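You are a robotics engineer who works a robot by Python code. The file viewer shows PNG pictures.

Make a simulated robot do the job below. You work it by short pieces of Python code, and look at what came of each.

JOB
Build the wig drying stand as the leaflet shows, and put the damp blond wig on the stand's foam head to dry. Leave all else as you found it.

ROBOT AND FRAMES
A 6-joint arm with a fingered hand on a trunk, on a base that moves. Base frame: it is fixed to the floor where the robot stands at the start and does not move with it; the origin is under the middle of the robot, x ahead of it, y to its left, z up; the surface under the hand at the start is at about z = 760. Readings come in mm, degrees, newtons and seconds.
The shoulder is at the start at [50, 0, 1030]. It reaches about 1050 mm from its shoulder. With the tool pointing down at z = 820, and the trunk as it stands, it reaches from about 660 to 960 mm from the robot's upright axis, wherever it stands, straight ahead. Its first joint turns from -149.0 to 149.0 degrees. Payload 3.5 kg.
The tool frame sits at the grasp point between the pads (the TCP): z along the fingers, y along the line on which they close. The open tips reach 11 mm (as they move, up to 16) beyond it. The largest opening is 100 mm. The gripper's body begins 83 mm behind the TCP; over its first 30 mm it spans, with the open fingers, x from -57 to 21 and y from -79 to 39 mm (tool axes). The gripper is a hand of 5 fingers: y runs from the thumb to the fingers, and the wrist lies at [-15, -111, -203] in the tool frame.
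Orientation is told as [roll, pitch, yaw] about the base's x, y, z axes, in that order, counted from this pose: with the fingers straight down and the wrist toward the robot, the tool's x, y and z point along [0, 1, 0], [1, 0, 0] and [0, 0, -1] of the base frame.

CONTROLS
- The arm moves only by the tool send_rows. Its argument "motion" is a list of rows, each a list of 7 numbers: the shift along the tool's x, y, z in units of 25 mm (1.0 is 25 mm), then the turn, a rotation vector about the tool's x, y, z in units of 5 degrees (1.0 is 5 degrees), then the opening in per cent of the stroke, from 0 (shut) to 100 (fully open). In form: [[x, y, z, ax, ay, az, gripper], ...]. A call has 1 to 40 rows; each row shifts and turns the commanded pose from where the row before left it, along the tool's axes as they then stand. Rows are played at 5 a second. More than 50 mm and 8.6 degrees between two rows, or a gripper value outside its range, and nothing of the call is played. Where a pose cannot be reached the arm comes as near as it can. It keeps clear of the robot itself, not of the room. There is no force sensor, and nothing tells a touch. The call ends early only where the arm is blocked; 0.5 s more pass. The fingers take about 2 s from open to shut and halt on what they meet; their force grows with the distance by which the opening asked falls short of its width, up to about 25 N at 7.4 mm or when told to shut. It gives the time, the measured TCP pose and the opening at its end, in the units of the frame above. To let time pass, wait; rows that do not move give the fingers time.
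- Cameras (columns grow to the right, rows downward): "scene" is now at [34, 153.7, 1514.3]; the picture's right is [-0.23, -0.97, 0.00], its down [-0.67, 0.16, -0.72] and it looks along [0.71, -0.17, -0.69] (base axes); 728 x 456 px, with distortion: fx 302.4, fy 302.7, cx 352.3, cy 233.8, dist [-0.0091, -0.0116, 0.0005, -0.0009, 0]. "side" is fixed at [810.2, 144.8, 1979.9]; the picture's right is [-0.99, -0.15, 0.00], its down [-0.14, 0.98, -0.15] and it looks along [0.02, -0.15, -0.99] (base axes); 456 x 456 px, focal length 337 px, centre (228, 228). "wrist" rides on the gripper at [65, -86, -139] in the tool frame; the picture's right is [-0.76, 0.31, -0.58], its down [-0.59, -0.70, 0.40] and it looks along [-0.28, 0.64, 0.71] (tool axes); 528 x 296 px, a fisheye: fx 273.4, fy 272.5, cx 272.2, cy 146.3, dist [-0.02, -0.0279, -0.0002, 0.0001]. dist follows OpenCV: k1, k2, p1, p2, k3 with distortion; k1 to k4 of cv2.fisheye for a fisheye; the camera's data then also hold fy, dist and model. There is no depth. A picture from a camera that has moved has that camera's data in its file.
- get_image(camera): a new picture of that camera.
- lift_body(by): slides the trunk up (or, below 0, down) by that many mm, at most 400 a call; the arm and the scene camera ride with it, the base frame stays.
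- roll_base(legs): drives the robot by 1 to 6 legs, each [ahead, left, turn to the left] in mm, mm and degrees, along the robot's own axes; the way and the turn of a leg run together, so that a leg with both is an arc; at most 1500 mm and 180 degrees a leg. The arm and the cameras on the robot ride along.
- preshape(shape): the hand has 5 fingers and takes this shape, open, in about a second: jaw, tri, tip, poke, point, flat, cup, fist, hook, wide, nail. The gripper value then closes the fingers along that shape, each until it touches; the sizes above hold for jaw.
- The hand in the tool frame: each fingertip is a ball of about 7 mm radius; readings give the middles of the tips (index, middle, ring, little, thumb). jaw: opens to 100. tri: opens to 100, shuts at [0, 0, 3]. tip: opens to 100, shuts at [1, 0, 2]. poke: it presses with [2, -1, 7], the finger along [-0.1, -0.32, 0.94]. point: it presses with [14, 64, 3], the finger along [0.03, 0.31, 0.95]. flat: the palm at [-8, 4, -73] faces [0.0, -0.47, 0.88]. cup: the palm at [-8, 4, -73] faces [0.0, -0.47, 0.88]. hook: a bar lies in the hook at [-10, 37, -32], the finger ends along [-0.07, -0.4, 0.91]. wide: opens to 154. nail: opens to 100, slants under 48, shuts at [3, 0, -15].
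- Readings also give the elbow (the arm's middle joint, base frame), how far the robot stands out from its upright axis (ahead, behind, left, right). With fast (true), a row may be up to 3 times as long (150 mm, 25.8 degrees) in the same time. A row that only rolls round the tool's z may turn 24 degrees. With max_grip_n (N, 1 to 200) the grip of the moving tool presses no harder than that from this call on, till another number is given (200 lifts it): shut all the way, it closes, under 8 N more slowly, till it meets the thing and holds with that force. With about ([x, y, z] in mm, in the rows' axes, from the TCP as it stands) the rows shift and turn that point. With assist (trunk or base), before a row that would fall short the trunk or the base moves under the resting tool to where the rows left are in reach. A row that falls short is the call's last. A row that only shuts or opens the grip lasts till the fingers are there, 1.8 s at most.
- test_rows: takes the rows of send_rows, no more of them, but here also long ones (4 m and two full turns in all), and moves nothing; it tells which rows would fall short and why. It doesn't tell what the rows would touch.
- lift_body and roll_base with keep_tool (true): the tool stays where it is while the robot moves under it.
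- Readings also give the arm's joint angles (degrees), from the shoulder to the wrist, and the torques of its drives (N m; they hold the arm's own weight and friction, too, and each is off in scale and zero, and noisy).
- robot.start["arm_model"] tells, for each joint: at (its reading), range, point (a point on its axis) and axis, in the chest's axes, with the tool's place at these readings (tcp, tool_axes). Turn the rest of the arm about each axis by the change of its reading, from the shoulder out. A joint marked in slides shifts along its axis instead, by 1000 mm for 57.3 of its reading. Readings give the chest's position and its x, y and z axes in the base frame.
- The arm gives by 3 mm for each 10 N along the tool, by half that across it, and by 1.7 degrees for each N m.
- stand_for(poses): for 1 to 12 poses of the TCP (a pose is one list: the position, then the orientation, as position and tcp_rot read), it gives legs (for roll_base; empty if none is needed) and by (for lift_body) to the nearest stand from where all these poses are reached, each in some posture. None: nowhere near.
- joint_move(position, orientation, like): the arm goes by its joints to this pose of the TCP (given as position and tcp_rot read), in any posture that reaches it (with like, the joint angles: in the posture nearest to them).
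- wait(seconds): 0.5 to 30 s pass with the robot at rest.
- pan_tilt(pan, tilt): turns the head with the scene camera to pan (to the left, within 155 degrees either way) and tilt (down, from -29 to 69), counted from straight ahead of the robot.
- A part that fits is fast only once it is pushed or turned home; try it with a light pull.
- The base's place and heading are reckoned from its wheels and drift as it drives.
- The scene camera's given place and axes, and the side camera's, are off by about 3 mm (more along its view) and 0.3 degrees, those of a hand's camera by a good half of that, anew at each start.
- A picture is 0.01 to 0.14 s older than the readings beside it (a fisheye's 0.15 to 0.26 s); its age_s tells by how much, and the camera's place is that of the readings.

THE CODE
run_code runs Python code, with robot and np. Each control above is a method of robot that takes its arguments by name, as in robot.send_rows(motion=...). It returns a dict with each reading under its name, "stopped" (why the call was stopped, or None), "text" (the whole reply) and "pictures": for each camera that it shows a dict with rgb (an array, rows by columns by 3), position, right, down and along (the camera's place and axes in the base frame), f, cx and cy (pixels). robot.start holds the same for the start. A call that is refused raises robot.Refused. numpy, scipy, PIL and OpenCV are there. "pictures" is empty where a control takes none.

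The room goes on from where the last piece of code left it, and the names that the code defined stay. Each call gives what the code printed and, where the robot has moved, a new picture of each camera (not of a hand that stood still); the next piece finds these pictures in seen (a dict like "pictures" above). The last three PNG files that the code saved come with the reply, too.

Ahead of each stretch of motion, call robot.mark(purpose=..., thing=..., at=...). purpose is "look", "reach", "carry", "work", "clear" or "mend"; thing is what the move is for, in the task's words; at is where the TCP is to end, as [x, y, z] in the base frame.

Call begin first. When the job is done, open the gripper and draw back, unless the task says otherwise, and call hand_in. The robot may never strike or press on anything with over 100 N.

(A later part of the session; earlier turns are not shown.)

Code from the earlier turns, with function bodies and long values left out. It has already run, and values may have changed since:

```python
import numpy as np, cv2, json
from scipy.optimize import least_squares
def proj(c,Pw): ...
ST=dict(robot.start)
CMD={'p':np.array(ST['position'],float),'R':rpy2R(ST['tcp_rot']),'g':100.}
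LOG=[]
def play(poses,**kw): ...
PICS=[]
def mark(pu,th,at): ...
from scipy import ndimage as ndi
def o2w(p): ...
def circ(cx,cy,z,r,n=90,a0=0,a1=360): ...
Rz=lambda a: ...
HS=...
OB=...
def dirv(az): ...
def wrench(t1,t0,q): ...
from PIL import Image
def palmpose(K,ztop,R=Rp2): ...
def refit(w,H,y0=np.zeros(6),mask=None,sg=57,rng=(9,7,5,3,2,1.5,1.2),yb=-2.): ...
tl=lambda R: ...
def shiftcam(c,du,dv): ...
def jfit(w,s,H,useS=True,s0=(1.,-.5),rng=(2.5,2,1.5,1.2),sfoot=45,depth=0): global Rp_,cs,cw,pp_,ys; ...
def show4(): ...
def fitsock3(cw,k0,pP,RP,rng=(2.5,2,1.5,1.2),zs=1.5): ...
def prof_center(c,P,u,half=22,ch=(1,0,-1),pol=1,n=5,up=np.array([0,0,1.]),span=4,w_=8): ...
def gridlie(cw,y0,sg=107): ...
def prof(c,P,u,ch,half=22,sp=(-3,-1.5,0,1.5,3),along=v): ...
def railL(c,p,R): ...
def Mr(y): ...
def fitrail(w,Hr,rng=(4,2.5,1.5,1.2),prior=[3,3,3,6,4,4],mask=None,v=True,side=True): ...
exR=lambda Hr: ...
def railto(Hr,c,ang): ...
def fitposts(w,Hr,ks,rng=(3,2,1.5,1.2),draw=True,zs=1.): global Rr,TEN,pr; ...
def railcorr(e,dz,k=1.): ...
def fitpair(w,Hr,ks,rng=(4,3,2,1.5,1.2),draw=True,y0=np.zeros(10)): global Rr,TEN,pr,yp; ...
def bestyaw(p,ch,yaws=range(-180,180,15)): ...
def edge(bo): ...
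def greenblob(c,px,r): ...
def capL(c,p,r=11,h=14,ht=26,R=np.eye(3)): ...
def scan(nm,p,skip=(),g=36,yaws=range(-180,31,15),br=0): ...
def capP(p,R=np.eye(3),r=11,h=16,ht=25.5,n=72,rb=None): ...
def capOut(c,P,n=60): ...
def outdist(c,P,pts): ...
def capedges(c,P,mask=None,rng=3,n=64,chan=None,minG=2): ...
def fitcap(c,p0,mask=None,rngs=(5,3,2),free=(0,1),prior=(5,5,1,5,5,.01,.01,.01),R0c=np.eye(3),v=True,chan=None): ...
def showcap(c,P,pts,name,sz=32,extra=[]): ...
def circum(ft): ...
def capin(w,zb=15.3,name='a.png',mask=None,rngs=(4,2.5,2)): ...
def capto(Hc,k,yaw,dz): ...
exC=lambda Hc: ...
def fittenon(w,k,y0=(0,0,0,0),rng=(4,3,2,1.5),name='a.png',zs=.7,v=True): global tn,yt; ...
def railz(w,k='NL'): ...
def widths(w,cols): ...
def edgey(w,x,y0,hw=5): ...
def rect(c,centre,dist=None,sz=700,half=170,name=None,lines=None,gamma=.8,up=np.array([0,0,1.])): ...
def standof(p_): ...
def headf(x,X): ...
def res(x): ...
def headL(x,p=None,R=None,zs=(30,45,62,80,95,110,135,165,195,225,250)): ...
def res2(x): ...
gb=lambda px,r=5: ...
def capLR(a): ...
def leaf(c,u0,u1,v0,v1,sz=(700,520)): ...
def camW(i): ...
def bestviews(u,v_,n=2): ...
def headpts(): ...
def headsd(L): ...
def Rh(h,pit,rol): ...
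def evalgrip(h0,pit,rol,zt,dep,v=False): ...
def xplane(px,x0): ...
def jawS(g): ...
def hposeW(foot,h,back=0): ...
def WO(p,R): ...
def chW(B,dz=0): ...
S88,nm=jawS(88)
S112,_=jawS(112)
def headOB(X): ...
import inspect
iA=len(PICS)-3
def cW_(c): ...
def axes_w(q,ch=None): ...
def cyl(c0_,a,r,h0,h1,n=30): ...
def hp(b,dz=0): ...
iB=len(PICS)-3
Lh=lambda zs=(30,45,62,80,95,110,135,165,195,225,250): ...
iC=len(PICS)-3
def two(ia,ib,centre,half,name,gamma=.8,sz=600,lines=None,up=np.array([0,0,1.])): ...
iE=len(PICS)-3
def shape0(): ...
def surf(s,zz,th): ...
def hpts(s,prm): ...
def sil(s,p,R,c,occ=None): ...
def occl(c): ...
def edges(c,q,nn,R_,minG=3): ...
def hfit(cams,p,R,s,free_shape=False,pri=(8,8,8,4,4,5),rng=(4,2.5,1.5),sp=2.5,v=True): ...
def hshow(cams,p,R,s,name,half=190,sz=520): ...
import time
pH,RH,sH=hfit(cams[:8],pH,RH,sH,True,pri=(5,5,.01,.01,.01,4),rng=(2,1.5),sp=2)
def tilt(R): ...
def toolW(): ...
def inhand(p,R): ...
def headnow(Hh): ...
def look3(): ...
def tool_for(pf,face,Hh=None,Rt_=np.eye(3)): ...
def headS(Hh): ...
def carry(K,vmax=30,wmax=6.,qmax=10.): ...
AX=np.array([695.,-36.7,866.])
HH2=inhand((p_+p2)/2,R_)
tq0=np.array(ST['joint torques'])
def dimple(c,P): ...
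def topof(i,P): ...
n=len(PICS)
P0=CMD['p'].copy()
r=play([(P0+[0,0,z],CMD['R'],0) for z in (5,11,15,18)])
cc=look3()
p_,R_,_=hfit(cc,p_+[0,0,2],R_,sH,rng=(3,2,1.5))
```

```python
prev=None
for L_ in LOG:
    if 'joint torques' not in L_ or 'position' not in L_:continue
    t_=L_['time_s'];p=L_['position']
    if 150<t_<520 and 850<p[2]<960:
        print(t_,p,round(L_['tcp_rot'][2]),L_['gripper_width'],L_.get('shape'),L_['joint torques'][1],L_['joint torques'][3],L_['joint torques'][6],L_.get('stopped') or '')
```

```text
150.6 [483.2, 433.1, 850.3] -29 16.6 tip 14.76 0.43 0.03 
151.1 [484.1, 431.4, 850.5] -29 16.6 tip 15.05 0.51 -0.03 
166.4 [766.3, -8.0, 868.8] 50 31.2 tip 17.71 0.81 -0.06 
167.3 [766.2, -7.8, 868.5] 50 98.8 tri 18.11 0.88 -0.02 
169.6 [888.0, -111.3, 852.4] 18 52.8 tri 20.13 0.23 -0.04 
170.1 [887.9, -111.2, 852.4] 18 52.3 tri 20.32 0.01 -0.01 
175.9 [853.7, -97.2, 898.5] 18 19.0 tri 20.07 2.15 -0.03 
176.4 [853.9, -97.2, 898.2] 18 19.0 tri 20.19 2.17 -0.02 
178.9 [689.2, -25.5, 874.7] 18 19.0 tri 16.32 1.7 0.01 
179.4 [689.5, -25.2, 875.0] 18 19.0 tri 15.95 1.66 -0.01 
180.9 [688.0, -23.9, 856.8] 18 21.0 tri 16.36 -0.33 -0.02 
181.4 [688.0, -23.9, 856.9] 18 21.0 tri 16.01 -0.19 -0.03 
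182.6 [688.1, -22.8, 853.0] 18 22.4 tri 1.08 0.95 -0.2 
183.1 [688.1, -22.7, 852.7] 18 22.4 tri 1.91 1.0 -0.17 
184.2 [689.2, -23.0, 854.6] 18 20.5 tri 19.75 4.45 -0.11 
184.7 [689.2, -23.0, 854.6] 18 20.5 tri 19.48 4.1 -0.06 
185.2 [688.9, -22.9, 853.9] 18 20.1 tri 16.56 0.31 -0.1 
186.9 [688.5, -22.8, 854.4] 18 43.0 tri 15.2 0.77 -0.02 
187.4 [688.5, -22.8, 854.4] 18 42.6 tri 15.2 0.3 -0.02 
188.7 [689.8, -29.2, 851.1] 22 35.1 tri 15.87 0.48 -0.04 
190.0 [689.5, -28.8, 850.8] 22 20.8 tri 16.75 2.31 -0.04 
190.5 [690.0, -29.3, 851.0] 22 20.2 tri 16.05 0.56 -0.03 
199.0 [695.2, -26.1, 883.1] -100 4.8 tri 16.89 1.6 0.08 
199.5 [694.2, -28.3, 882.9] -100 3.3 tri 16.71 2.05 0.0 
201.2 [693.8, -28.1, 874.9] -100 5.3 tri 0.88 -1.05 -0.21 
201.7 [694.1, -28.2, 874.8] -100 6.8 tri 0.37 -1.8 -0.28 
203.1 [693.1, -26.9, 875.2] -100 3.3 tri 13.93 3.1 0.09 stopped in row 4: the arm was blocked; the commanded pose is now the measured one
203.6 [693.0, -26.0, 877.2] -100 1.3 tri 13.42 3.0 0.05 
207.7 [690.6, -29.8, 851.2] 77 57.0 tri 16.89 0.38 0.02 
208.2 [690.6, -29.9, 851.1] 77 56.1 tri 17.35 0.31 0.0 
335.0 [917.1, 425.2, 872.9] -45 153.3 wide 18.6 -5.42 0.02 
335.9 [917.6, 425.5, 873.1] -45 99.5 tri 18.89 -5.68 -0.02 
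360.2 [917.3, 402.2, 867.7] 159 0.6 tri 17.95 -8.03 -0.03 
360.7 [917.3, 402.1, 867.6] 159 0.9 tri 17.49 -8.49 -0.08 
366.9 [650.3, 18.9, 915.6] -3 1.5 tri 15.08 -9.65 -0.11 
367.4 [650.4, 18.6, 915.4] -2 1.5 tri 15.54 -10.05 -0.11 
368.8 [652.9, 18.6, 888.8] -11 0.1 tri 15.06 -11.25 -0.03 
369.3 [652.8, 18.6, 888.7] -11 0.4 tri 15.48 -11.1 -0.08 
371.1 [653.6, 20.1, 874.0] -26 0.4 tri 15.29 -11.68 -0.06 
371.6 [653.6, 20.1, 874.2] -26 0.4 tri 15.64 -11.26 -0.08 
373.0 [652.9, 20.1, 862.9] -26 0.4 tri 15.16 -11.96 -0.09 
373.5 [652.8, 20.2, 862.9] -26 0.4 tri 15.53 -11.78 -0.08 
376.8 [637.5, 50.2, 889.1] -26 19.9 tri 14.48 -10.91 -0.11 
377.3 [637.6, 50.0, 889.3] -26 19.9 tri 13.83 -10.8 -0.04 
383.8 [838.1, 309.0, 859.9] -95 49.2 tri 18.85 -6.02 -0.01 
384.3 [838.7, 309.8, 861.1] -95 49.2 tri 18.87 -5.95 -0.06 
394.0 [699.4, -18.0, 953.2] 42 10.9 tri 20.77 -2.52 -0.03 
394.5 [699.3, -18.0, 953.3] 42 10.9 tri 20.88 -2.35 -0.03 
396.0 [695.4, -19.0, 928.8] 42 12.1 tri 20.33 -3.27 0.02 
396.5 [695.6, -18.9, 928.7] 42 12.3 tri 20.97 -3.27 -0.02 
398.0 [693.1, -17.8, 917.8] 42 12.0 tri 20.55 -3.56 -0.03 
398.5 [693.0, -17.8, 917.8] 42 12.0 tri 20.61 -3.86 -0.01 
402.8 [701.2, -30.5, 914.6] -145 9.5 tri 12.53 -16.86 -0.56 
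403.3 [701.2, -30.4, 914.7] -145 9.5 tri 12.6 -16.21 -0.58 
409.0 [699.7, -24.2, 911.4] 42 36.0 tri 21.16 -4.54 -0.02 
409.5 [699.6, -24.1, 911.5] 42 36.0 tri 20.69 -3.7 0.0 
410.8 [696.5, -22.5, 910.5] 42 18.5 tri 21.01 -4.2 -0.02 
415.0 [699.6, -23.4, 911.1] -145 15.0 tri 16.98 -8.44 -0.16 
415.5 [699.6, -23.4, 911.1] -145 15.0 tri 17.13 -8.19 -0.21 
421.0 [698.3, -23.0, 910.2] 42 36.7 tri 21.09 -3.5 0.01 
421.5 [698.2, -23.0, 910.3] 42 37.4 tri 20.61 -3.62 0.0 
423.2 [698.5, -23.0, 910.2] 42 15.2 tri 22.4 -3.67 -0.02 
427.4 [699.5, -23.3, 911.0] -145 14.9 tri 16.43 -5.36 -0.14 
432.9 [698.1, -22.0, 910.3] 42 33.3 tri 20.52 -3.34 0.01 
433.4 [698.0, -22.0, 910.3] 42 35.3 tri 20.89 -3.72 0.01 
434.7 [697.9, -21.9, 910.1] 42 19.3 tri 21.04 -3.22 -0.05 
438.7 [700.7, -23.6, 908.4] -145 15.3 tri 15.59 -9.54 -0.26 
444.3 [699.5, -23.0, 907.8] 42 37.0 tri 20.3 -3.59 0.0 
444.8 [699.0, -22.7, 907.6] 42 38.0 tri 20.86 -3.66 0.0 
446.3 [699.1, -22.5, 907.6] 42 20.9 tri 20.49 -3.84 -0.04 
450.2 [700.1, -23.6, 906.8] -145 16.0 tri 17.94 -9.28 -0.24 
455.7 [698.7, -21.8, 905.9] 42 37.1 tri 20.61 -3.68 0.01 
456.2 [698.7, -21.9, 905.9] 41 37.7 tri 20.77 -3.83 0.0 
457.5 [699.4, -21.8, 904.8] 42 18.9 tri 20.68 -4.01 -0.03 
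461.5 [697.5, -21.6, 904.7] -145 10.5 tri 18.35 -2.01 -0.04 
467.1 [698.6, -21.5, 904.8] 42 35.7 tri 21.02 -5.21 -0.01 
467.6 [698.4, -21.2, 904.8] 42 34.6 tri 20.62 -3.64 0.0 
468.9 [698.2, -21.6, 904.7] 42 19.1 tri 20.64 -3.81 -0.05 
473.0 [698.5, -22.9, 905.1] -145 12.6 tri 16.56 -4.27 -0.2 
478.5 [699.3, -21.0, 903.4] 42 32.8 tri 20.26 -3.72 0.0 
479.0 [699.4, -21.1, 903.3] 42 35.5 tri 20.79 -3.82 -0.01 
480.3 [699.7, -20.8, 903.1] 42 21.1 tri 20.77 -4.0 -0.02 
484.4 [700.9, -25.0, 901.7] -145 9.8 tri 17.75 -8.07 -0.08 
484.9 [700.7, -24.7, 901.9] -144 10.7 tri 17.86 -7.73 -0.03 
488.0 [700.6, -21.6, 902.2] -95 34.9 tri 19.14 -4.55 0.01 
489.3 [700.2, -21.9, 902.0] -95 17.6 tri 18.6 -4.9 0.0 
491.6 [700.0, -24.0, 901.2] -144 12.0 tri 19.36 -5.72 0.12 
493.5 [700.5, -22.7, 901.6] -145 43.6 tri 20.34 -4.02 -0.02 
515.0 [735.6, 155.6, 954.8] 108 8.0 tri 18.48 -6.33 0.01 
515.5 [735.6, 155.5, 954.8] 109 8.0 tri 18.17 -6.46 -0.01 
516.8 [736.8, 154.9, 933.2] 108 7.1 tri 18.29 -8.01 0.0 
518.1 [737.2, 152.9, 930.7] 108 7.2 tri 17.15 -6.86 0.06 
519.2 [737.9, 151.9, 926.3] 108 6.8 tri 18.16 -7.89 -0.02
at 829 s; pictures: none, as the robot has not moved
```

```python
HH3=inhand(p_,R_);P0=CMD['p'].copy();mark('work','foam head',P0+[0,0,74])
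r=play([(P0+[-.5*z/74,0,z],CMD['R'],0) for z in (6,20,38,55,68,74)],max_grip_n=20);print(r['fingertips'],r['joint torques'])
cc=look3();p_,R_,_=hfit(cc,*headnow(HH3),sH,rng=(3,2,1.5));print(p_.round(1),tilt(R_),inhand(p_,R_)[0],HH3[0])
print(topof(len(PICS)-3,p_+[0,0,275]))
```

```text
t 831.1 stop None pos [ 694.8   -8.8 1014.7] rot [83.4, -12.2, -10.3] w 94.3 | err [-2.4 -1.2  2.2] [-0.  -0.1 -0.2] q [30.6, 65.7, 0.0, 1.8, -79.3, 72.3, 140.0] base [87.3, 18.7, 3.2] chz 1209.0
[[6.4, 50.9, 1.2], [-11.4, 49.3, 3.7], [-28.5, 47.0, 0.3], [-43.4, 55.3, -21.9], [4.7, -57.1, 2.5]] [-0.03, 13.17, -0.85, -11.04, 1.24, 0.79, -0.08]
hfit [-1.5 -1.6  0.1 -0.3  1.5 -0.5] sd [0.3 0.3 0.2 0.1 0.1 0.4] [89, 74, 80] med 0.88
[692.5 -36.  952.3] (array([1. , 0.2]), np.float64(-168.2)) [-59.5 -15.   12.8] [-59.6 -14.   14.7]
(array([ 697.4,  -31.6, 1228.5]), array([ 0.1,  0. , -0. ,  0.1]), 47, 77)
at 831 s; pictures: scene, wrist, side
```

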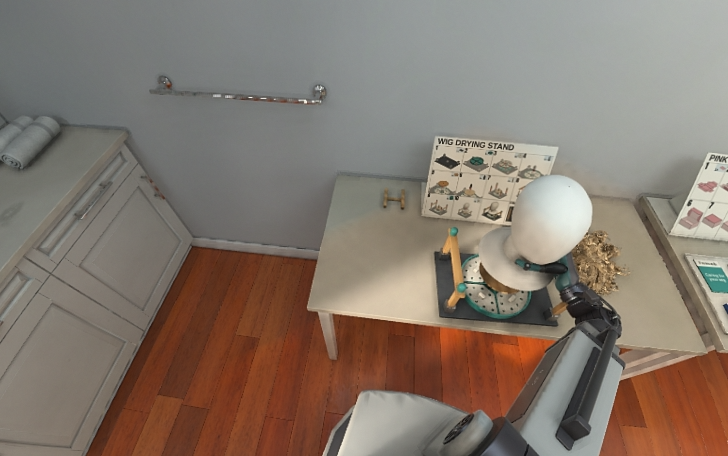

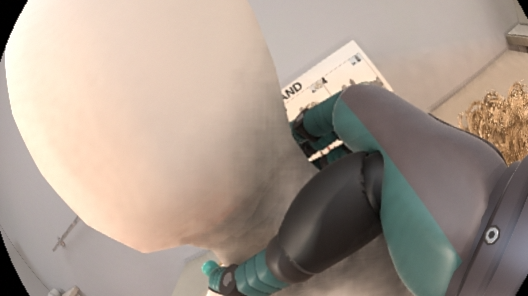

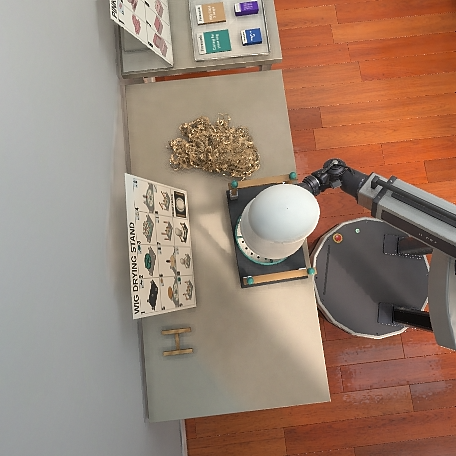

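```python
tq0=np.array(ST['joint torques']);P0=CMD['p'].copy();Pt=np.array([698.2,-7.3,913.5]);mark('work','foam head',[697,-9,926])
zs=[1008,1000,990,976,960,946,936,930,925,920,916,913]
r=play([(np.r_[Pt[:2],z],CMD['R'],0) for z in zs],max_grip_n=25);print(r['fingertips'],r['joint torques'])
print('wrench',wrench(r['joint torques'],tq0+[0,.6,0,-2.5,0,0,0],r['joint angles']).round(1))
cc=look3();p_,R_,_=hfit(cc,np.array([694,-36,868.]),Rz(193),sH,rng=(3,2,1.5));print(p_.round(1),tilt(R_),inhand(p_,R_)[0],HH3[0])
print(topof(len(PICS)-3,p_+[1,0,275]));iP=len(PICS)-3
hshow(cc,p_,R_,sH,'a.png')
```

```text
t 833.9 stop None pos [697.   -9.9 921.9] rot [82.9, -13.3, -10.1] w 96.8 | err [-1.2 -2.6  8.9] [-0.7 -1.1 -0.1] q [30.4, 57.0, 0.0, 4.6, -76.5, 74.2, 130.0] base [87.3, 18.7, 3.2] chz 1209.1
[[8.9, 52.1, 1.0], [-9.2, 50.0, 3.4], [-27.4, 47.4, -0.1], [-41.2, 56.7, -23.4], [12.4, -55.1, 2.6]] [-0.22, -1.66, -0.9, 0.94, -4.51, -3.1, -0.35]
wrench [ 0.6 -0.3 27.7 -0.  -1.  -0.1]
hfit [ 0.6  2.2 -1.2  0.7  0.6  2.3] sd [0.3 0.2 0.2 0.1 0.1 0.5] [87, 70, 91] med 0.87
[694.6 -33.8 866.8] (array([ 0.6, -0.6]), np.float64(-164.7)) [-51.5 -15.3  15.8] [-59.6 -14.   14.7]
(array([ 699.1,  -36.3, 1142.7]), array([ 0.2,  0.1, -0.1,  0.3]), 38, 5)
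at 834 s; pictures: scene, wrist, side, a.png
```

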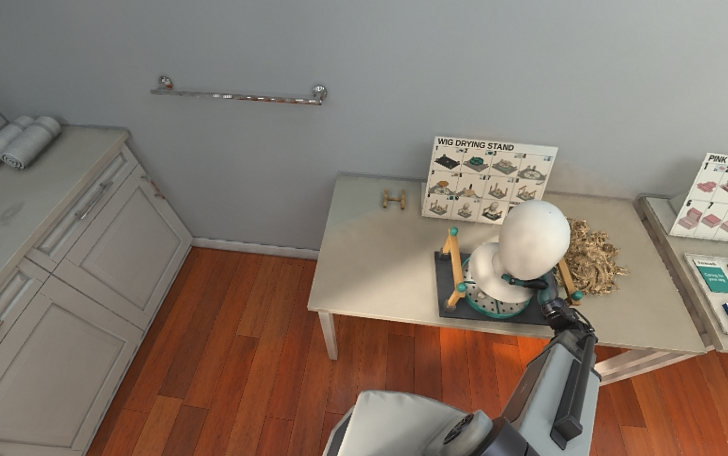

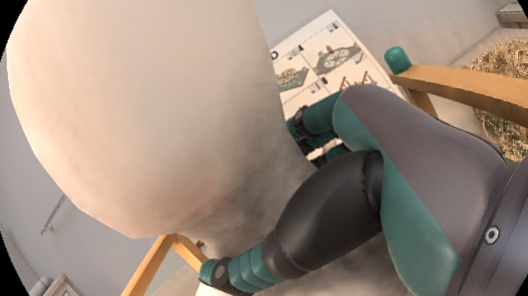

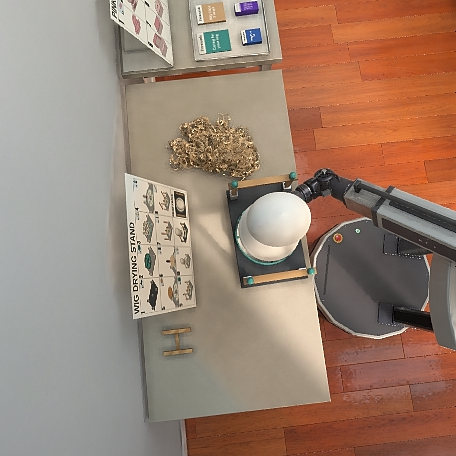

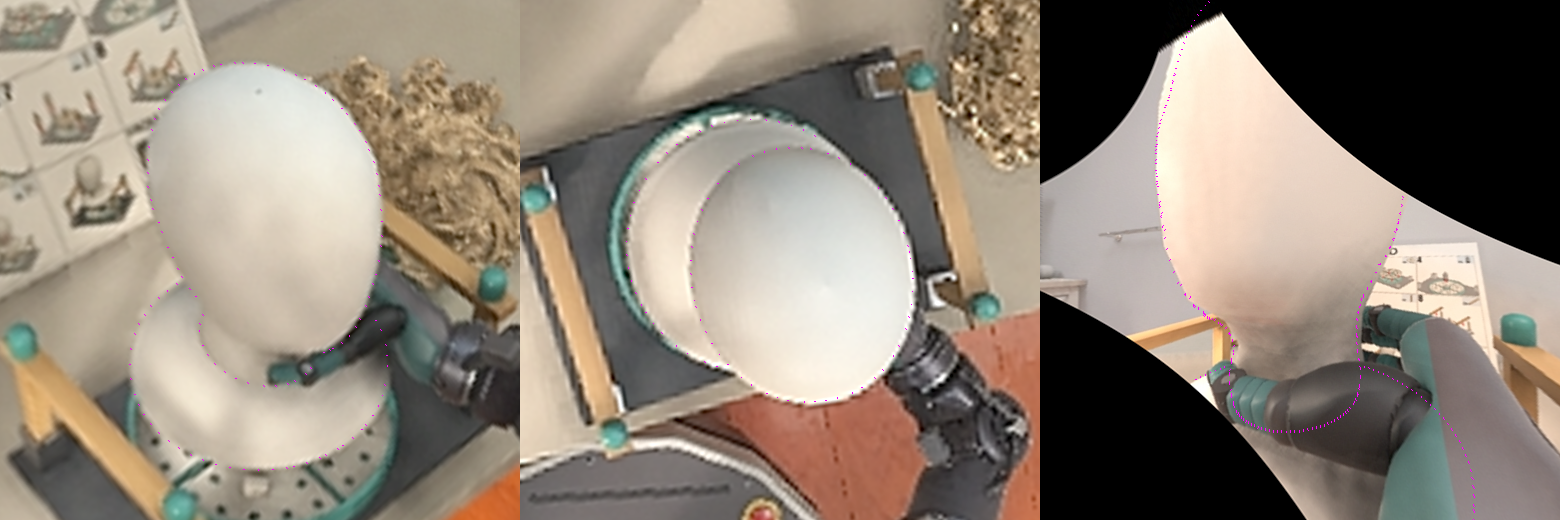

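```python
mark('work','foam head',[697,-9,930.5])
r=play([(np.r_[Pt[:2],z],CMD['R'],0) for z in (918,924,928,930.5)]);print(r['fingertips'],r['joint torques'])
print('wrench',wrench(r['joint torques'],np.array([0.63,13.75,-0.9,-14.11,1.12,0.92,-0.05]),r['joint angles']).round(1))
cc=look3();p_,R_,_=hfit(cc,np.array([694,-36,869.]),Rz(193),sH,rng=(3,2,1.5));print(p_.round(1),tilt(R_),inhand(p_,R_)[0],HH3[0])
print(topof(len(PICS)-3,p_+[1,0,275]))
two(iP,len(PICS)-3,AX+[0,0,100],200,'a.png',sz=700)
```

```text
t 835.1 stop None pos [697.6  -9.  930.6] rot [83.1, -11.8, -10.2] w 95.3 | err [-0.6 -1.7  0.1] [-0.2  0.3 -0.1] q [30.5, 58.0, 0.0, 4.1, -77.2, 73.6, 132.2] base [87.3, 18.7, 3.2] chz 1208.7
[[5.7, 50.9, 1.5], [-11.7, 48.9, 4.2], [-28.2, 46.9, 1.1], [-43.1, 54.5, -20.6], [7.4, -55.9, 2.9]] [-0.76, 13.76, -0.8, -14.77, 1.41, 1.2, -0.03]
wrench [-0.7 -2.8 -0.2 -0.3  0.3  0.2]
hfit [0.7 2.2 2.1 0.7 0.8 1.6] sd [0.3 0.3 0.2 0.1 0.1 0.5] [88, 72, 82] med 0.96
[694.7 -33.8 871.1] (array([ 0.8, -0.6]), np.float64(-165.4)) [-56.2 -15.2  15.1] [-59.6 -14.   14.7]
(array([ 699. ,  -36. , 1150.9]), array([-0.2, -0.1,  0.1, -0.3]), 3, 118)
at 835 s; pictures: scene, wrist, side, a.png
```

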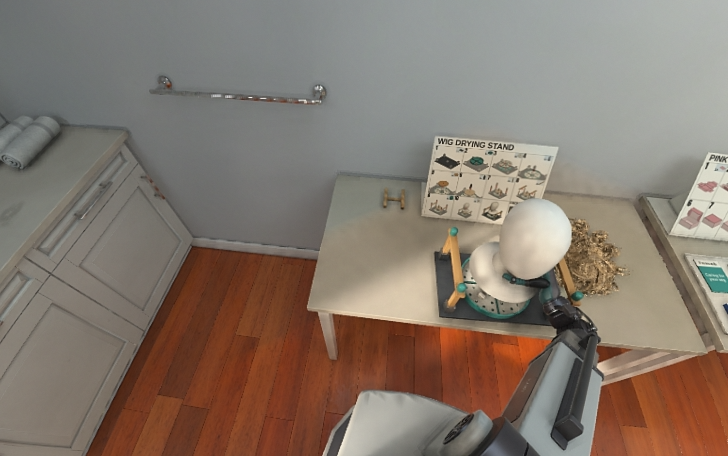

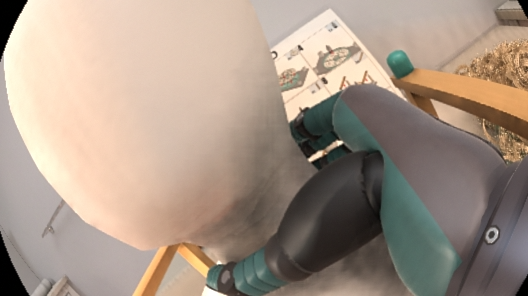

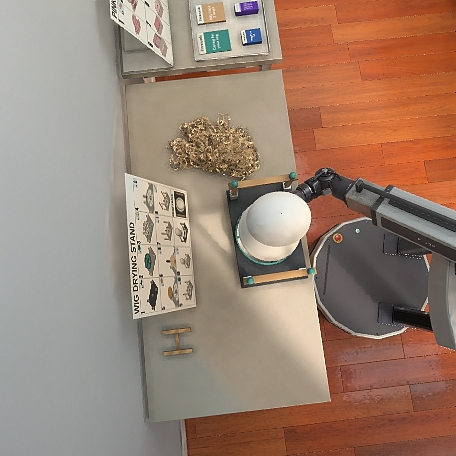

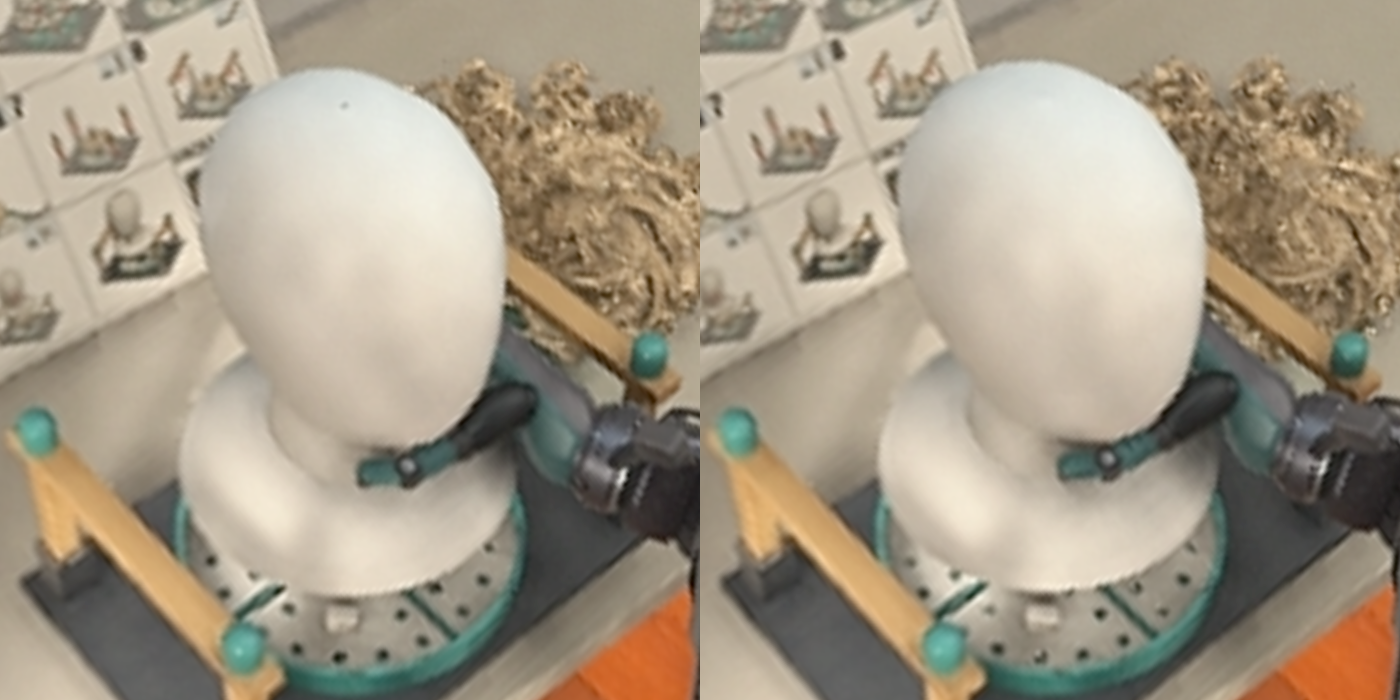

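```python
HP=np.array([694.8,-34.8,866.5]);HF=193.
from scipy.spatial import cKDTree
Ug,Tg=np.meshgrid(np.r_[np.linspace(0,.9,110),np.sin(np.linspace(1.12,np.pi/2,25))*.9999],np.linspace(0,2*np.pi,200),indexing='ij')
HPts=surf(sH,Ug.ravel(),Tg.ravel())
rr_=np.linspace(46,102,30);foot=np.concatenate([circ(0,0,np.interp(r_,[46,75,98,102],[30,24,16,11]),r_,200) for r_ in rr_]+[circ(0,0,z_,102,200) for z_ in (0,4,8)])
HT2=cKDTree(np.r_[HPts,foot])
def headsd2(L):
    d=HT2.query(L)[0];u=np.clip((L[:,2]-30)/(sH[0]-30),0,.9999);a=surf(sH,u,0*u);b=surf(sH,u,0*u+np.pi);w=surf(sH,u,0*u+np.pi/2)[:,1]
    ins=(((L[:,0]-(a[:,0]+b[:,0])/2)/((a[:,0]-b[:,0])/2))**2+(L[:,1]/w)**2<1)&(L[:,2]>25)&(L[:,2]<sH[0]);rho=np.hypot(L[:,0],L[:,1])
    ins|=(rho<102)&(L[:,2]>0)&(L[:,2]<np.interp(rho,[46,75,98,102],[30,24,16,11]));return np.where(ins,-d,d)
OB['head']=lambda X:headsd2((X-HP)@Rz(HF))
def handS(w):
    S=S112.copy();k=(w-112)/2
    for i,n_ in enumerate(nm):
        if n_[0] in 'imrl' and n_[1] in '01':
            f=float(n_[1:]);S[i,1]+=k*f**.8*(.6 if n_[0]=='l' else 1);S[i,2]-=max(k,0)*f*.6
        elif n_ in('t1','t.7','t.4','t.3'):
            f={'t1':1,'t.7':.8,'t.4':.45,'t.3':.2}[n_];S[i,1]-=k*f;S[i,2]-=max(k,0)*f*.5
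    return S
def hclear(p,R,w,keys=('head','railR','postNR','capNR')):
    S=handS(w);X=o2w(p+S[:,:3]@R.T);return {k:(round(float((OB[k](X)-S[:,3]).min())),nm[(OB[k](X)-S[:,3]).argmin()]) for k in keys}
pS=np.r_[Pt[:2],926.5];RS=CMD['R']
hd=np.degrees(np.arctan2(RS[1,2],RS[0,2]));print(hd)
for w in (112,124):
  for side,up in ((0,4),(.25,4),(.4,4),(.4,8)):
    print('w',w,'side',side,'up',up)
    for b in (0,15,30,50,75,100,130):
        p=pS-dirv(hd)*b+dirv(hd+90)*side*b+[0,0,up+max(0,b-40)*.25];print('  ',b,hclear(p,RS,w))
```

```text
78.49935968397654
w 112 side 0 up 4
   0 {'head': (2, 'palm'), 'railR': (16, 'b3'), 'postNR': (22, 'b2'), 'capNR': (23, 'b2')}
   15 {'head': (4, 't1'), 'railR': (10, 'b3'), 'postNR': (11, 'b2'), 'capNR': (12, 'b2')}
   30 {'head': (10, 't1'), 'railR': (-3, 'palm'), 'postNR': (-1, 'palm'), 'capNR': (-1, 'palm')}
   50 {'head': (18, 'l1'), 'railR': (-18, 'palm'), 'postNR': (-20, 'palm'), 'capNR': (-20, 'palm')}
   75 {'head': (33, 't1'), 'railR': (-27, 'palm'), 'postNR': (-33, 'palm'), 'capNR': (-37, 'palm')}
   100 {'head': (46, 't1'), 'railR': (-18, 'palm'), 'postNR': (-18, 'palm'), 'capNR': (-23, 'palm')}
   130 {'head': (67, 't1'), 'railR': (5, 'l1'), 'postNR': (11, 'palm'), 'capNR': (5, 'palm')}
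w 112 side 0.25 up 4
   0 {'head': (2, 'palm'), 'railR': (16, 'b3'), 'postNR': (22, 'b2'), 'capNR': (23, 'b2')}
   15 {'head': (7, 'l0'), 'railR': (12, 'palm'), 'postNR': (13, 'b2'), 'capNR': (15, 'b2')}
   30 {'head': (9, 'l1'), 'railR': (1, 'palm'), 'postNR': (1, 'palm'), 'capNR': (2, 'palm')}
   50 {'head': (15, 'l1'), 'railR': (-12, 'palm'), 'postNR': (-14, 'palm'), 'capNR': (-13, 'palm')}
   75 {'head': (28, 'l1'), 'railR': (-21, 'palm'), 'postNR': (-18, 'palm'), 'capNR': (-18, 'palm')}
   100 {'head': (45, 'r1'), 'railR': (-14, 'l0'), 'postNR': (-16, 'l0'), 'capNR': (-17, 'r0')}
   130 {'head': (64, 'r1'), 'railR': (-1, 'l1'), 'postNR': (3, 'l0.48'), 'capNR': (-8, 'r0.25')}
w 112 side 0.4 up 4
   0 {'head': (2, 'palm'), 'railR': (16, 'b3'), 'postNR': (22, 'b2'), 'capNR': (23, 'b2')}
   15 {'head': (6, 'l1'), 'railR': (13, 'palm'), 'postNR': (15, 'palm'), 'capNR': (15, 'palm')}
   30 {'head': (8, 'l1'), 'railR': (4, 'palm'), 'postNR': (3, 'palm'), 'capNR': (4, 'palm')}
   50 {'head': (14, 'l1'), 'railR': (-8, 'palm'), 'postNR': (-8, 'palm'), 'capNR': (-7, 'palm')}
   75 {'head': (26, 'l1'), 'railR': (-13, 'palm'), 'postNR': (-7, 'palm'), 'capNR': (-7, 'palm')}
   100 {'head': (42, 'i1'), 'railR': (-19, 'l0'), 'postNR': (-15, 'l0'), 'capNR': (-16, 'r0')}
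   130 {'head': (61, 'i1'), 'railR': (-2, 'l0.48'), 'postNR': (-9, 'l0.48'), 'capNR': (-12, 'r0.48')}
w 112 side 0.4 up 8
   0 {'head': (3, 't1'), 'railR': (16, 'b3'), 'postNR': (23, 'b2'), 'capNR': (23, 'b2')}
   15 {'head': (7, 'i1'), 'railR': (14, 'palm'), 'postNR': (15, 'palm'), 'capNR': (15, 'palm')}
   30 {'head': (10, 'i1'), 'railR': (5, 'palm'), 'postNR': (3, 'palm'), 'capNR': (4, 'palm')}
   50 {'head': (17, 'i1'), 'railR': (-6, 'palm'), 'postNR': (-8, 'palm'), 'capNR': (-7, 'palm')}
   75 {'head': (28, 'i1'), 'railR': (-11, 'palm'), 'postNR': (-6, 'palm'), 'capNR': (-7, 'palm')}
   100 {'head': (40, 'i1'), 'railR': (-15, 'l0'), 'postNR': (-15, 'l0'), 'capNR': (-16, 'r0')}
   130 {'head': (60, 'i1'), 'railR': (2, 'l0.48'), 'postNR': (-6, 'l0.48'), 'capNR': (-12, 'l0.48')}
w 124 side 0 up 4
   0 {'head': (2, 'palm'), 'railR': (16, 'b3'), 'postNR': (22, 'b2'), 'capNR': (23, 'b2')}
   15 {'head': (8, 'l0'), 'railR': (10, 'b3'), 'postNR': (11, 'b2'), 'capNR': (12, 'b2')}
   30 {'head': (14, 'l1'), 'railR': (-3, 'palm'), 'postNR': (-1, 'palm'), 'capNR': (-1, 'palm')}
   50 {'head': (21, 'l1'), 'railR': (-18, 'palm'), 'postNR': (-20, 'palm'), 'capNR': (-20, 'palm')}
   75 {'head': (35, 't1'), 'railR': (-27, 'palm'), 'postNR': (-33, 'palm'), 'capNR': (-37, 'palm')}
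   100 {'head': (48, 't1'), 'railR': (-18, 'palm'), 'postNR': (-18, 'palm'), 'capNR': (-23, 'palm')}
   130 {'head': (70, 't1'), 'railR': (8, 'palm'), 'postNR': (11, 'palm'), 'capNR': (5, 'palm')}
w 124 side 0.25 up 4
   0 {'head': (2, 'palm'), 'railR': (16, 'b3'), 'postNR': (22, 'b2'), 'capNR': (23, 'b2')}
   15 {'head': (7, 'l0'), 'railR': (12, 'palm'), 'postNR': (13, 'b2'), 'capNR': (15, 'b2')}
   30 {'head': (12, 'l1'), 'railR': (1, 'palm'), 'postNR': (1, 'palm'), 'capNR': (2, 'palm')}
   50 {'head': (18, 'l1'), 'railR': (-12, 'palm'), 'postNR': (-14, 'palm'), 'capNR': (-13, 'palm')}
   75 {'head': (32, 'l1'), 'railR': (-21, 'palm'), 'postNR': (-18, 'palm'), 'capNR': (-18, 'palm')}
   100 {'head': (49, 'r1'), 'railR': (-14, 'l0'), 'postNR': (-16, 'l0'), 'capNR': (-17, 'r0')}
   130 {'head': (69, 'r1'), 'railR': (0, 'l1'), 'postNR': (5, 'l0.25'), 'capNR': (-6, 'r0.25')}
w 124 side 0.4 up 4
   0 {'head': (2, 'palm'), 'railR': (16, 'b3'), 'postNR': (22, 'b2'), 'capNR': (23, 'b2')}
   15 {'head': (7, 'l0'), 'railR': (13, 'palm'), 'postNR': (15, 'palm'), 'capNR': (15, 'palm')}
   30 {'head': (11, 'l1'), 'railR': (4, 'palm'), 'postNR': (3, 'palm'), 'capNR': (4, 'palm')}
   50 {'head': (17, 'l1'), 'railR': (-8, 'palm'), 'postNR': (-8, 'palm'), 'capNR': (-7, 'palm')}
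   75 {'head': (29, 'l1'), 'railR': (-13, 'palm'), 'postNR': (-7, 'palm'), 'capNR': (-7, 'palm')}
   100 {'head': (46, 'i1'), 'railR': (-19, 'l0'), 'postNR': (-15, 'l0'), 'capNR': (-16, 'r0')}
   130 {'head': (65, 'i1'), 'railR': (-1, 'l0.75'), 'postNR': (-7, 'l0.48'), 'capNR': (-11, 'r0.48')}
w 124 side 0.4 up 8
   0 {'head': (5, 'palm'), 'railR': (16, 'b3'), 'postNR': (23, 'b2'), 'capNR': (23, 'b2')}
   15 {'head': (10, 'l0'), 'railR': (14, 'palm'), 'postNR': (15, 'palm'), 'capNR': (15, 'palm')}
   30 {'head': (14, 'l1'), 'railR': (5, 'palm'), 'postNR': (3, 'palm'), 'capNR': (4, 'palm')}
   50 {'head': (20, 'l1'), 'railR': (-6, 'palm'), 'postNR': (-8, 'palm'), 'capNR': (-7, 'palm')}
   75 {'head': (32, 'i1'), 'railR': (-11, 'palm'), 'postNR': (-6, 'palm'), 'capNR': (-7, 'palm')}
   100 {'head': (44, 'i1'), 'railR': (-15, 'l0'), 'postNR': (-15, 'l0'), 'capNR': (-16, 'r0')}
   130 {'head': (64, 'i1'), 'railR': (3, 'l0.48'), 'postNR': (-4, 'l0.48'), 'capNR': (-10, 'l0.48')}
at 835 s; pictures: none, as the robot has not moved
```

```python
for i in range(0,50):
    st=PICS[i]['st'];print(i,PICS[i]['cam'],st['time_s'],st['position'],st['gripper_width'],end=' | ')
```

```text
0 wrist 4.3 [928.8, 78.2, 960.3] 100.0 | 1 wrist 6.4 [977.2, -125.2, 959.9] 100.0 | 2 side 6.4 [977.2, -125.2, 959.9] 100.0 | 3 scene 6.4 [977.2, -125.2, 959.9] 100.0 | 4 scene 15.9 [976.4, -113.2, 960.1] 100.0 | 5 wrist 18.9 [844.7, -364.2, 904.4] 100.0 | 6 wrist 21.3 [847.4, -322.2, 811.2] 52.9 | 7 wrist 21.3 [847.4, -322.2, 811.2] 52.9 | 8 wrist 23.4 [851.2, -345.6, 782.0] 43.6 | 9 wrist 25.6 [854.4, -358.4, 783.7] 27.5 | 10 side 27.6 [831.2, -309.0, 820.8] 18.2 | 11 wrist 27.6 [831.2, -309.0, 820.8] 18.2 | 12 wrist 29.9 [772.1, -227.0, 857.8] 18.2 | 13 wrist 33.3 [695.5, -30.1, 844.6] 18.2 | 14 wrist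 34.7 [695.7, -33.8, 816.3] 18.5 | 15 wrist 36.7 [696.5, -32.2, 797.3] 18.7 | 16 wrist 37.8 [696.7, -33.2, 799.8] 18.2 | 17 wrist 39.1 [696.1, -33.2, 797.7] 18.3 | 18 wrist 40.7 [697.5, -33.7, 803.3] 17.9 | 19 wrist 45.1 [696.0, -33.3, 865.9] 40.7 | 20 scene 45.1 [696.0, -33.3, 865.9] 40.7 | 21 wrist 50.9 [1092.1, -244.8, 813.4] 29.2 | 22 wrist 55.2 [1064.1, -265.3, 850.4] 7.2 | 23 wrist 60.0 [665.3, -98.3, 819.3] 7.2 | 24 wrist 61.9 [665.0, -96.9, 801.2] 7.0 | 25 wrist 64.0 [664.0, -100.1, 797.9] 7.1 | 26 wrist 66.0 [661.5, -96.8, 802.7] 7.1 | 27 wrist 73.6 [1091.6, -440.2, 819.8] 29.9 | 28 wrist 79.0 [1091.0, -404.0, 881.9] 7.9 | 29 wrist 84.4 [634.2, -4.3, 816.6] 8.3 | 30 wrist 84.4 [634.2, -4.3, 816.6] 8.3 | 31 wrist 86.3 [635.9, -3.0, 819.4] 8.3 | 32 wrist 87.6 [633.2, -2.6, 804.1] 8.3 | 33 wrist 89.1 [632.9, -1.4, 794.9] 9.2 | 34 wrist 96.0 [913.3, -561.2, 934.1] 68.9 | 35 wrist 98.9 [918.0, -494.7, 818.3] 100.1 | 36 side 98.9 [918.0, -494.7, 818.3] 100.1 | 37 wrist 103.7 [917.9, -494.0, 819.6] 0.0 | 38 scene 105.9 [916.7, -452.4, 965.5] 0.0 | 39 side 105.9 [916.7, -452.4, 965.5] 0.0 | 40 wrist 105.9 [916.7, -452.4, 965.5] 0.0 | 41 side 114.7 [868.8, -342.6, 823.1] 0.0 | 42 wrist 118.8 [871.2, -419.7, 924.3] 100.0 | 43 wrist 121.1 [878.7, -535.9, 809.1] 26.5 | 44 wrist 121.6 [877.3, -537.0, 809.9] 23.6 | 45 wrist 127.1 [868.3, -526.6, 872.8] 5.4 | 46 wrist 132.1 [749.0, -67.6, 822.9] 4.8 | 47 wrist 134.3 [748.0, -67.9, 805.1] 4.8 | 48 wrist 135.9 [748.3, -68.2, 796.6] 4.8 | 49 wrist 143.6 [425.5, 452.1, 879.3] 26.7 |
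at 835 s; pictures: none, as the robot has not moved
```

```python
W=Image.new('RGB',(1584,888))
for k,i in enumerate((34,35,37,40,42)):W.paste(Image.fromarray(PICS[i]['rgb']).resize((528,296)),(k%3*528,k//3*296))
W.crop((0,0,1584,592)).save('a.png')
W=Image.new('RGB',(1500,1000))
for k,(i,P) in enumerate(((38,(916,-452,880)),(39,(916,-452,900)),(36,(930,-494,800)),(41,(880,-342,800)),(20,(930,-494,800)),(40,(916,-452,900)))):
    c_=camW(i);W.paste(rect(c_,np.array(P,float),sz=500,half=200,up=np.array([1.,0,0]) if c_['cam']=='side' else np.array([0,0,1.])),(k%3*500,k//3*500))
W.save('b.png')
W=Image.new('RGB',(1400,700))
for k,i in enumerate((iA,iA+1)):W.paste(rect(cW_(PICS[i]),np.array([900,-345,790.]),sz=700,half=200,up=np.array([1.,0,0]) if k else np.array([0,0,1.])),(700*k,0))
W.save('c.png')
```

```text
at 835 s; pictures: a.png, b.png, c.png
```

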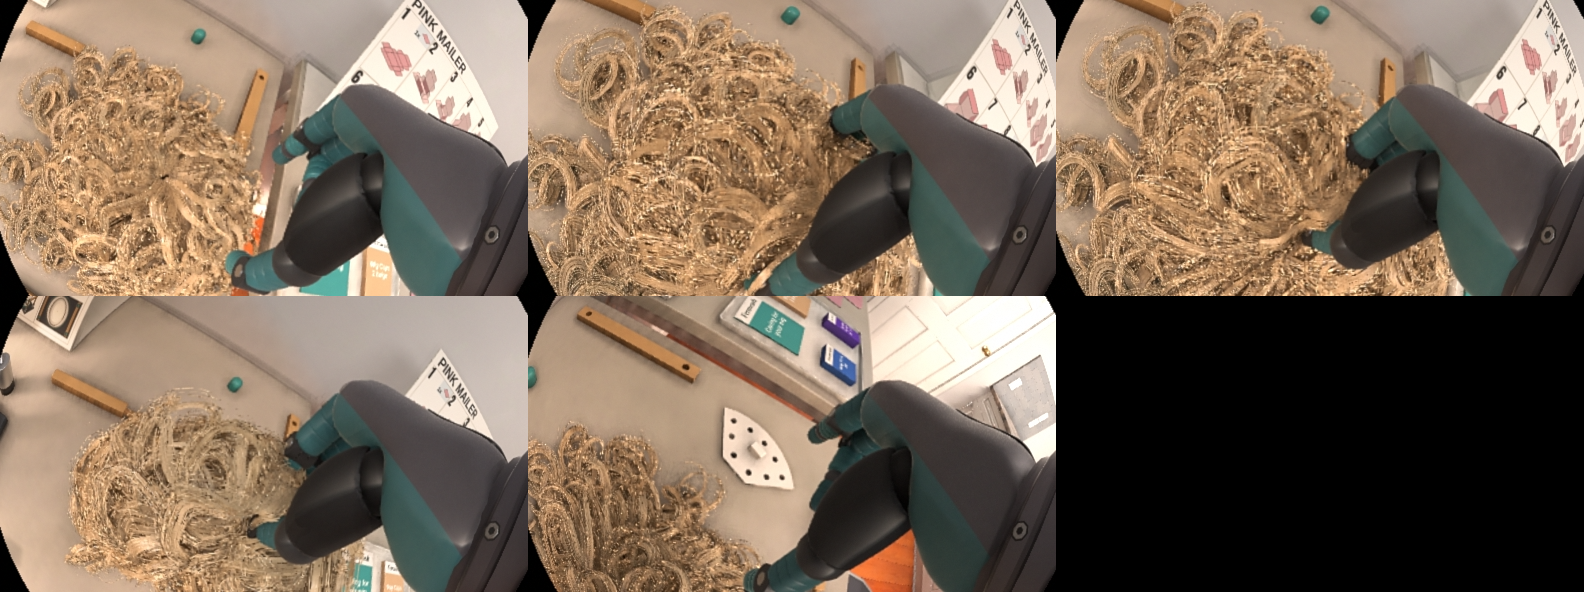

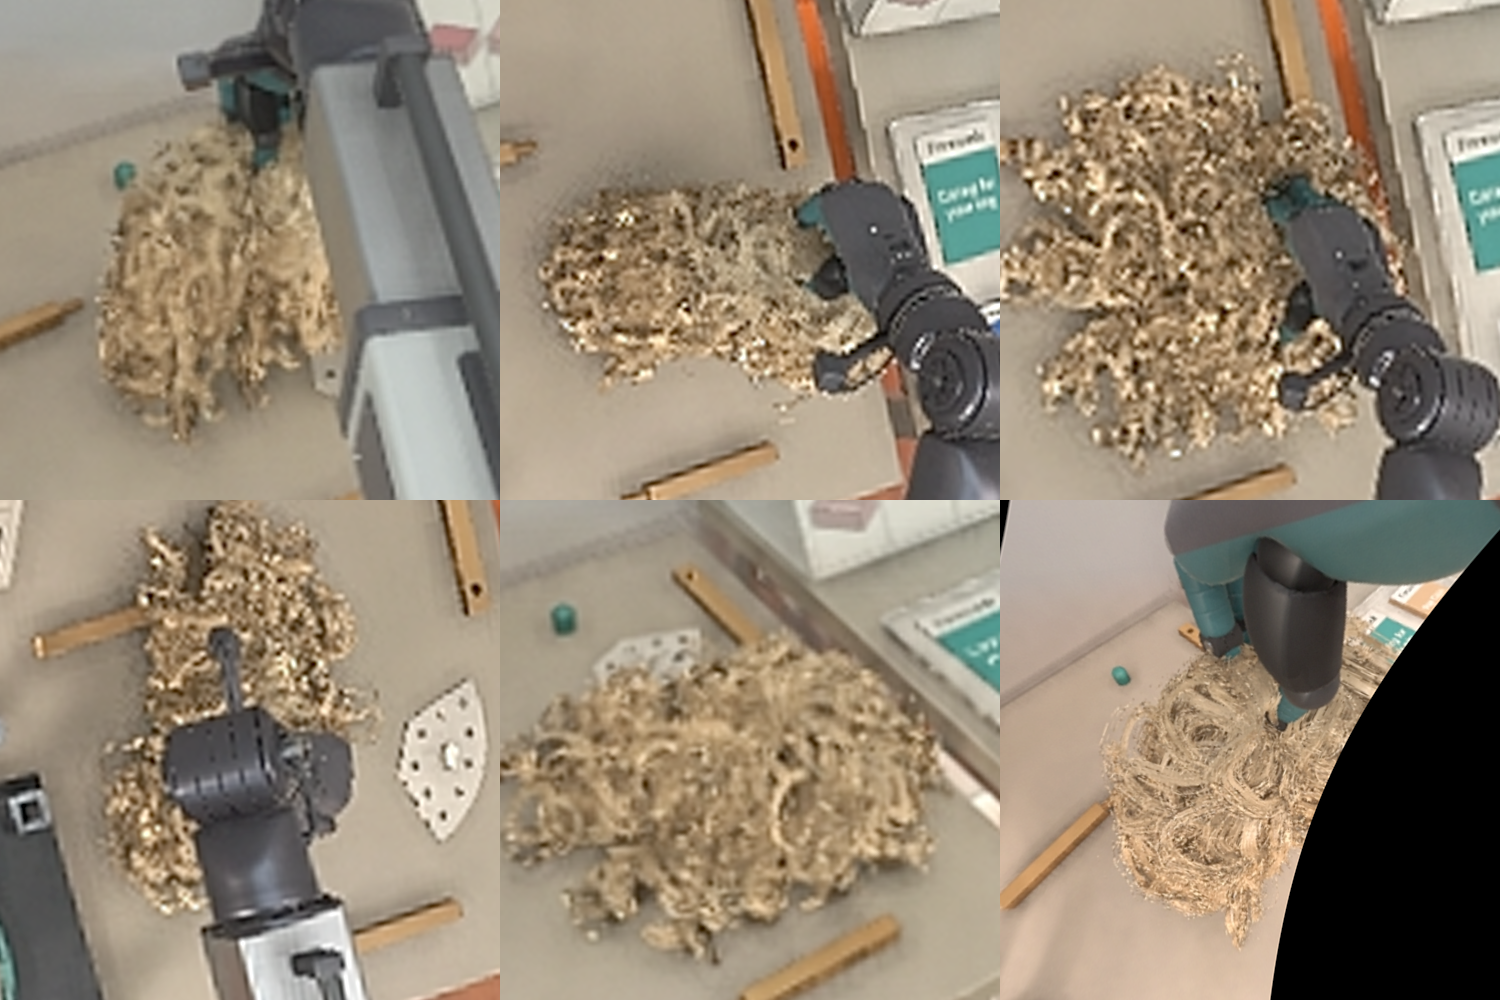

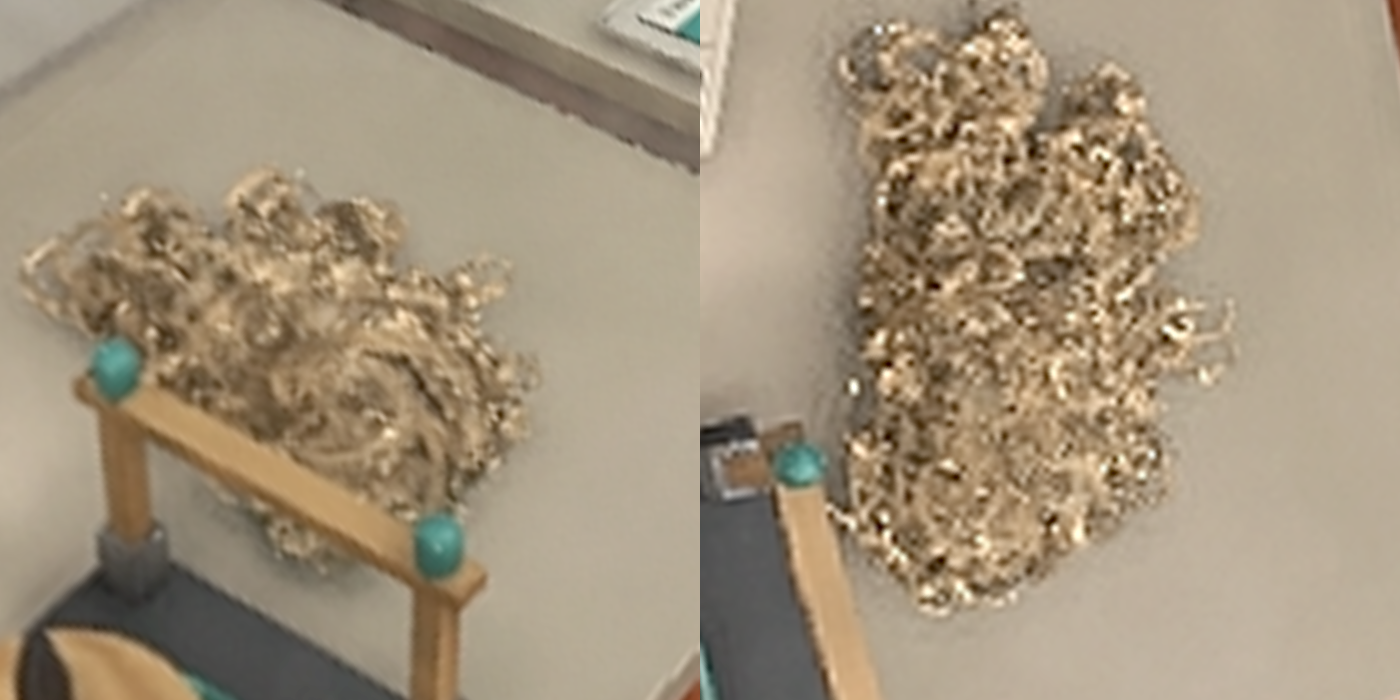

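```python
gx=np.arange(-190,190.1,2.5);gz=np.arange(-30,340.1,2.5)
GX,GY,GZ=np.meshgrid(gx,gx,gz,indexing='ij');LL=np.c_[GX.ravel(),GY.ravel(),GZ.ravel()]
t_=time.time()
u=np.clip((gz-30)/(sH[0]-30),0,.9999);a=surf(sH,u,0*u)[:,0];b=surf(sH,u,0*u+np.pi)[:,0];w=surf(sH,u,0*u+np.pi/2)[:,1];rho=np.hypot(GX,GY)
ins=((((GX-(a+b)/2)/((a-b)/2))**2+(GY/w)**2<1)&(GZ>20)&(GZ<sH[0]))|((rho<102)&(GZ>=0)&(GZ<np.interp(rho,[46,75,98,102],[30,24,16,11])))
SD=np.where(ins,-ndi.distance_transform_edt(ins)*2.5+1.25,ndi.distance_transform_edt(~ins)*2.5-1.25);SD=ndi.gaussian_filter(SD,.8);del GX,GY,GZ,LL,rho
def headgrid(X):
    L=(X-HP)@Rz(HF);I=(L-[gx[0],gx[0],gz[0]])/2.5;Ic=np.clip(I,0,np.array(SD.shape)-1.)
    return ndi.map_coordinates(SD,Ic.T,order=1)+np.linalg.norm(I-Ic,axis=1)*2.5*.8
X=o2w(pS+handS(112)[:,:3]@RS.T);print((headgrid(X)-OB['head'](X)).round(1),time.time()-t_)
OB['head']=headgrid
print(np.array(HS).round(0))
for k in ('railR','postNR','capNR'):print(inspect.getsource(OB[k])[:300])
```

```text
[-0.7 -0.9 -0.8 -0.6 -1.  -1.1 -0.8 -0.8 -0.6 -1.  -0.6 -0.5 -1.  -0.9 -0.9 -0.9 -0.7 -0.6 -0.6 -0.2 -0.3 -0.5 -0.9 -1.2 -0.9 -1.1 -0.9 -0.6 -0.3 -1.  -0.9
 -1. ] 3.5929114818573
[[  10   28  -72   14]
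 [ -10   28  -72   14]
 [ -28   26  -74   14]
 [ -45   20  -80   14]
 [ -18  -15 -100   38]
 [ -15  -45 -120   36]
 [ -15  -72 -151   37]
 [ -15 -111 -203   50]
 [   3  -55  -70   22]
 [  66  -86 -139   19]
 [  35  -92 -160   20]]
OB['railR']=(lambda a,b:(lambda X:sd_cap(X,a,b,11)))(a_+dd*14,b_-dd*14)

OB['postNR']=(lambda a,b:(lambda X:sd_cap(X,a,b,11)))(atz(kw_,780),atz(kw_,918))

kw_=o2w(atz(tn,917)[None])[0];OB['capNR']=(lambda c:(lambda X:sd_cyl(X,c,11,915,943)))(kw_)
at 835 s; pictures: none, as the robot has not moved
```

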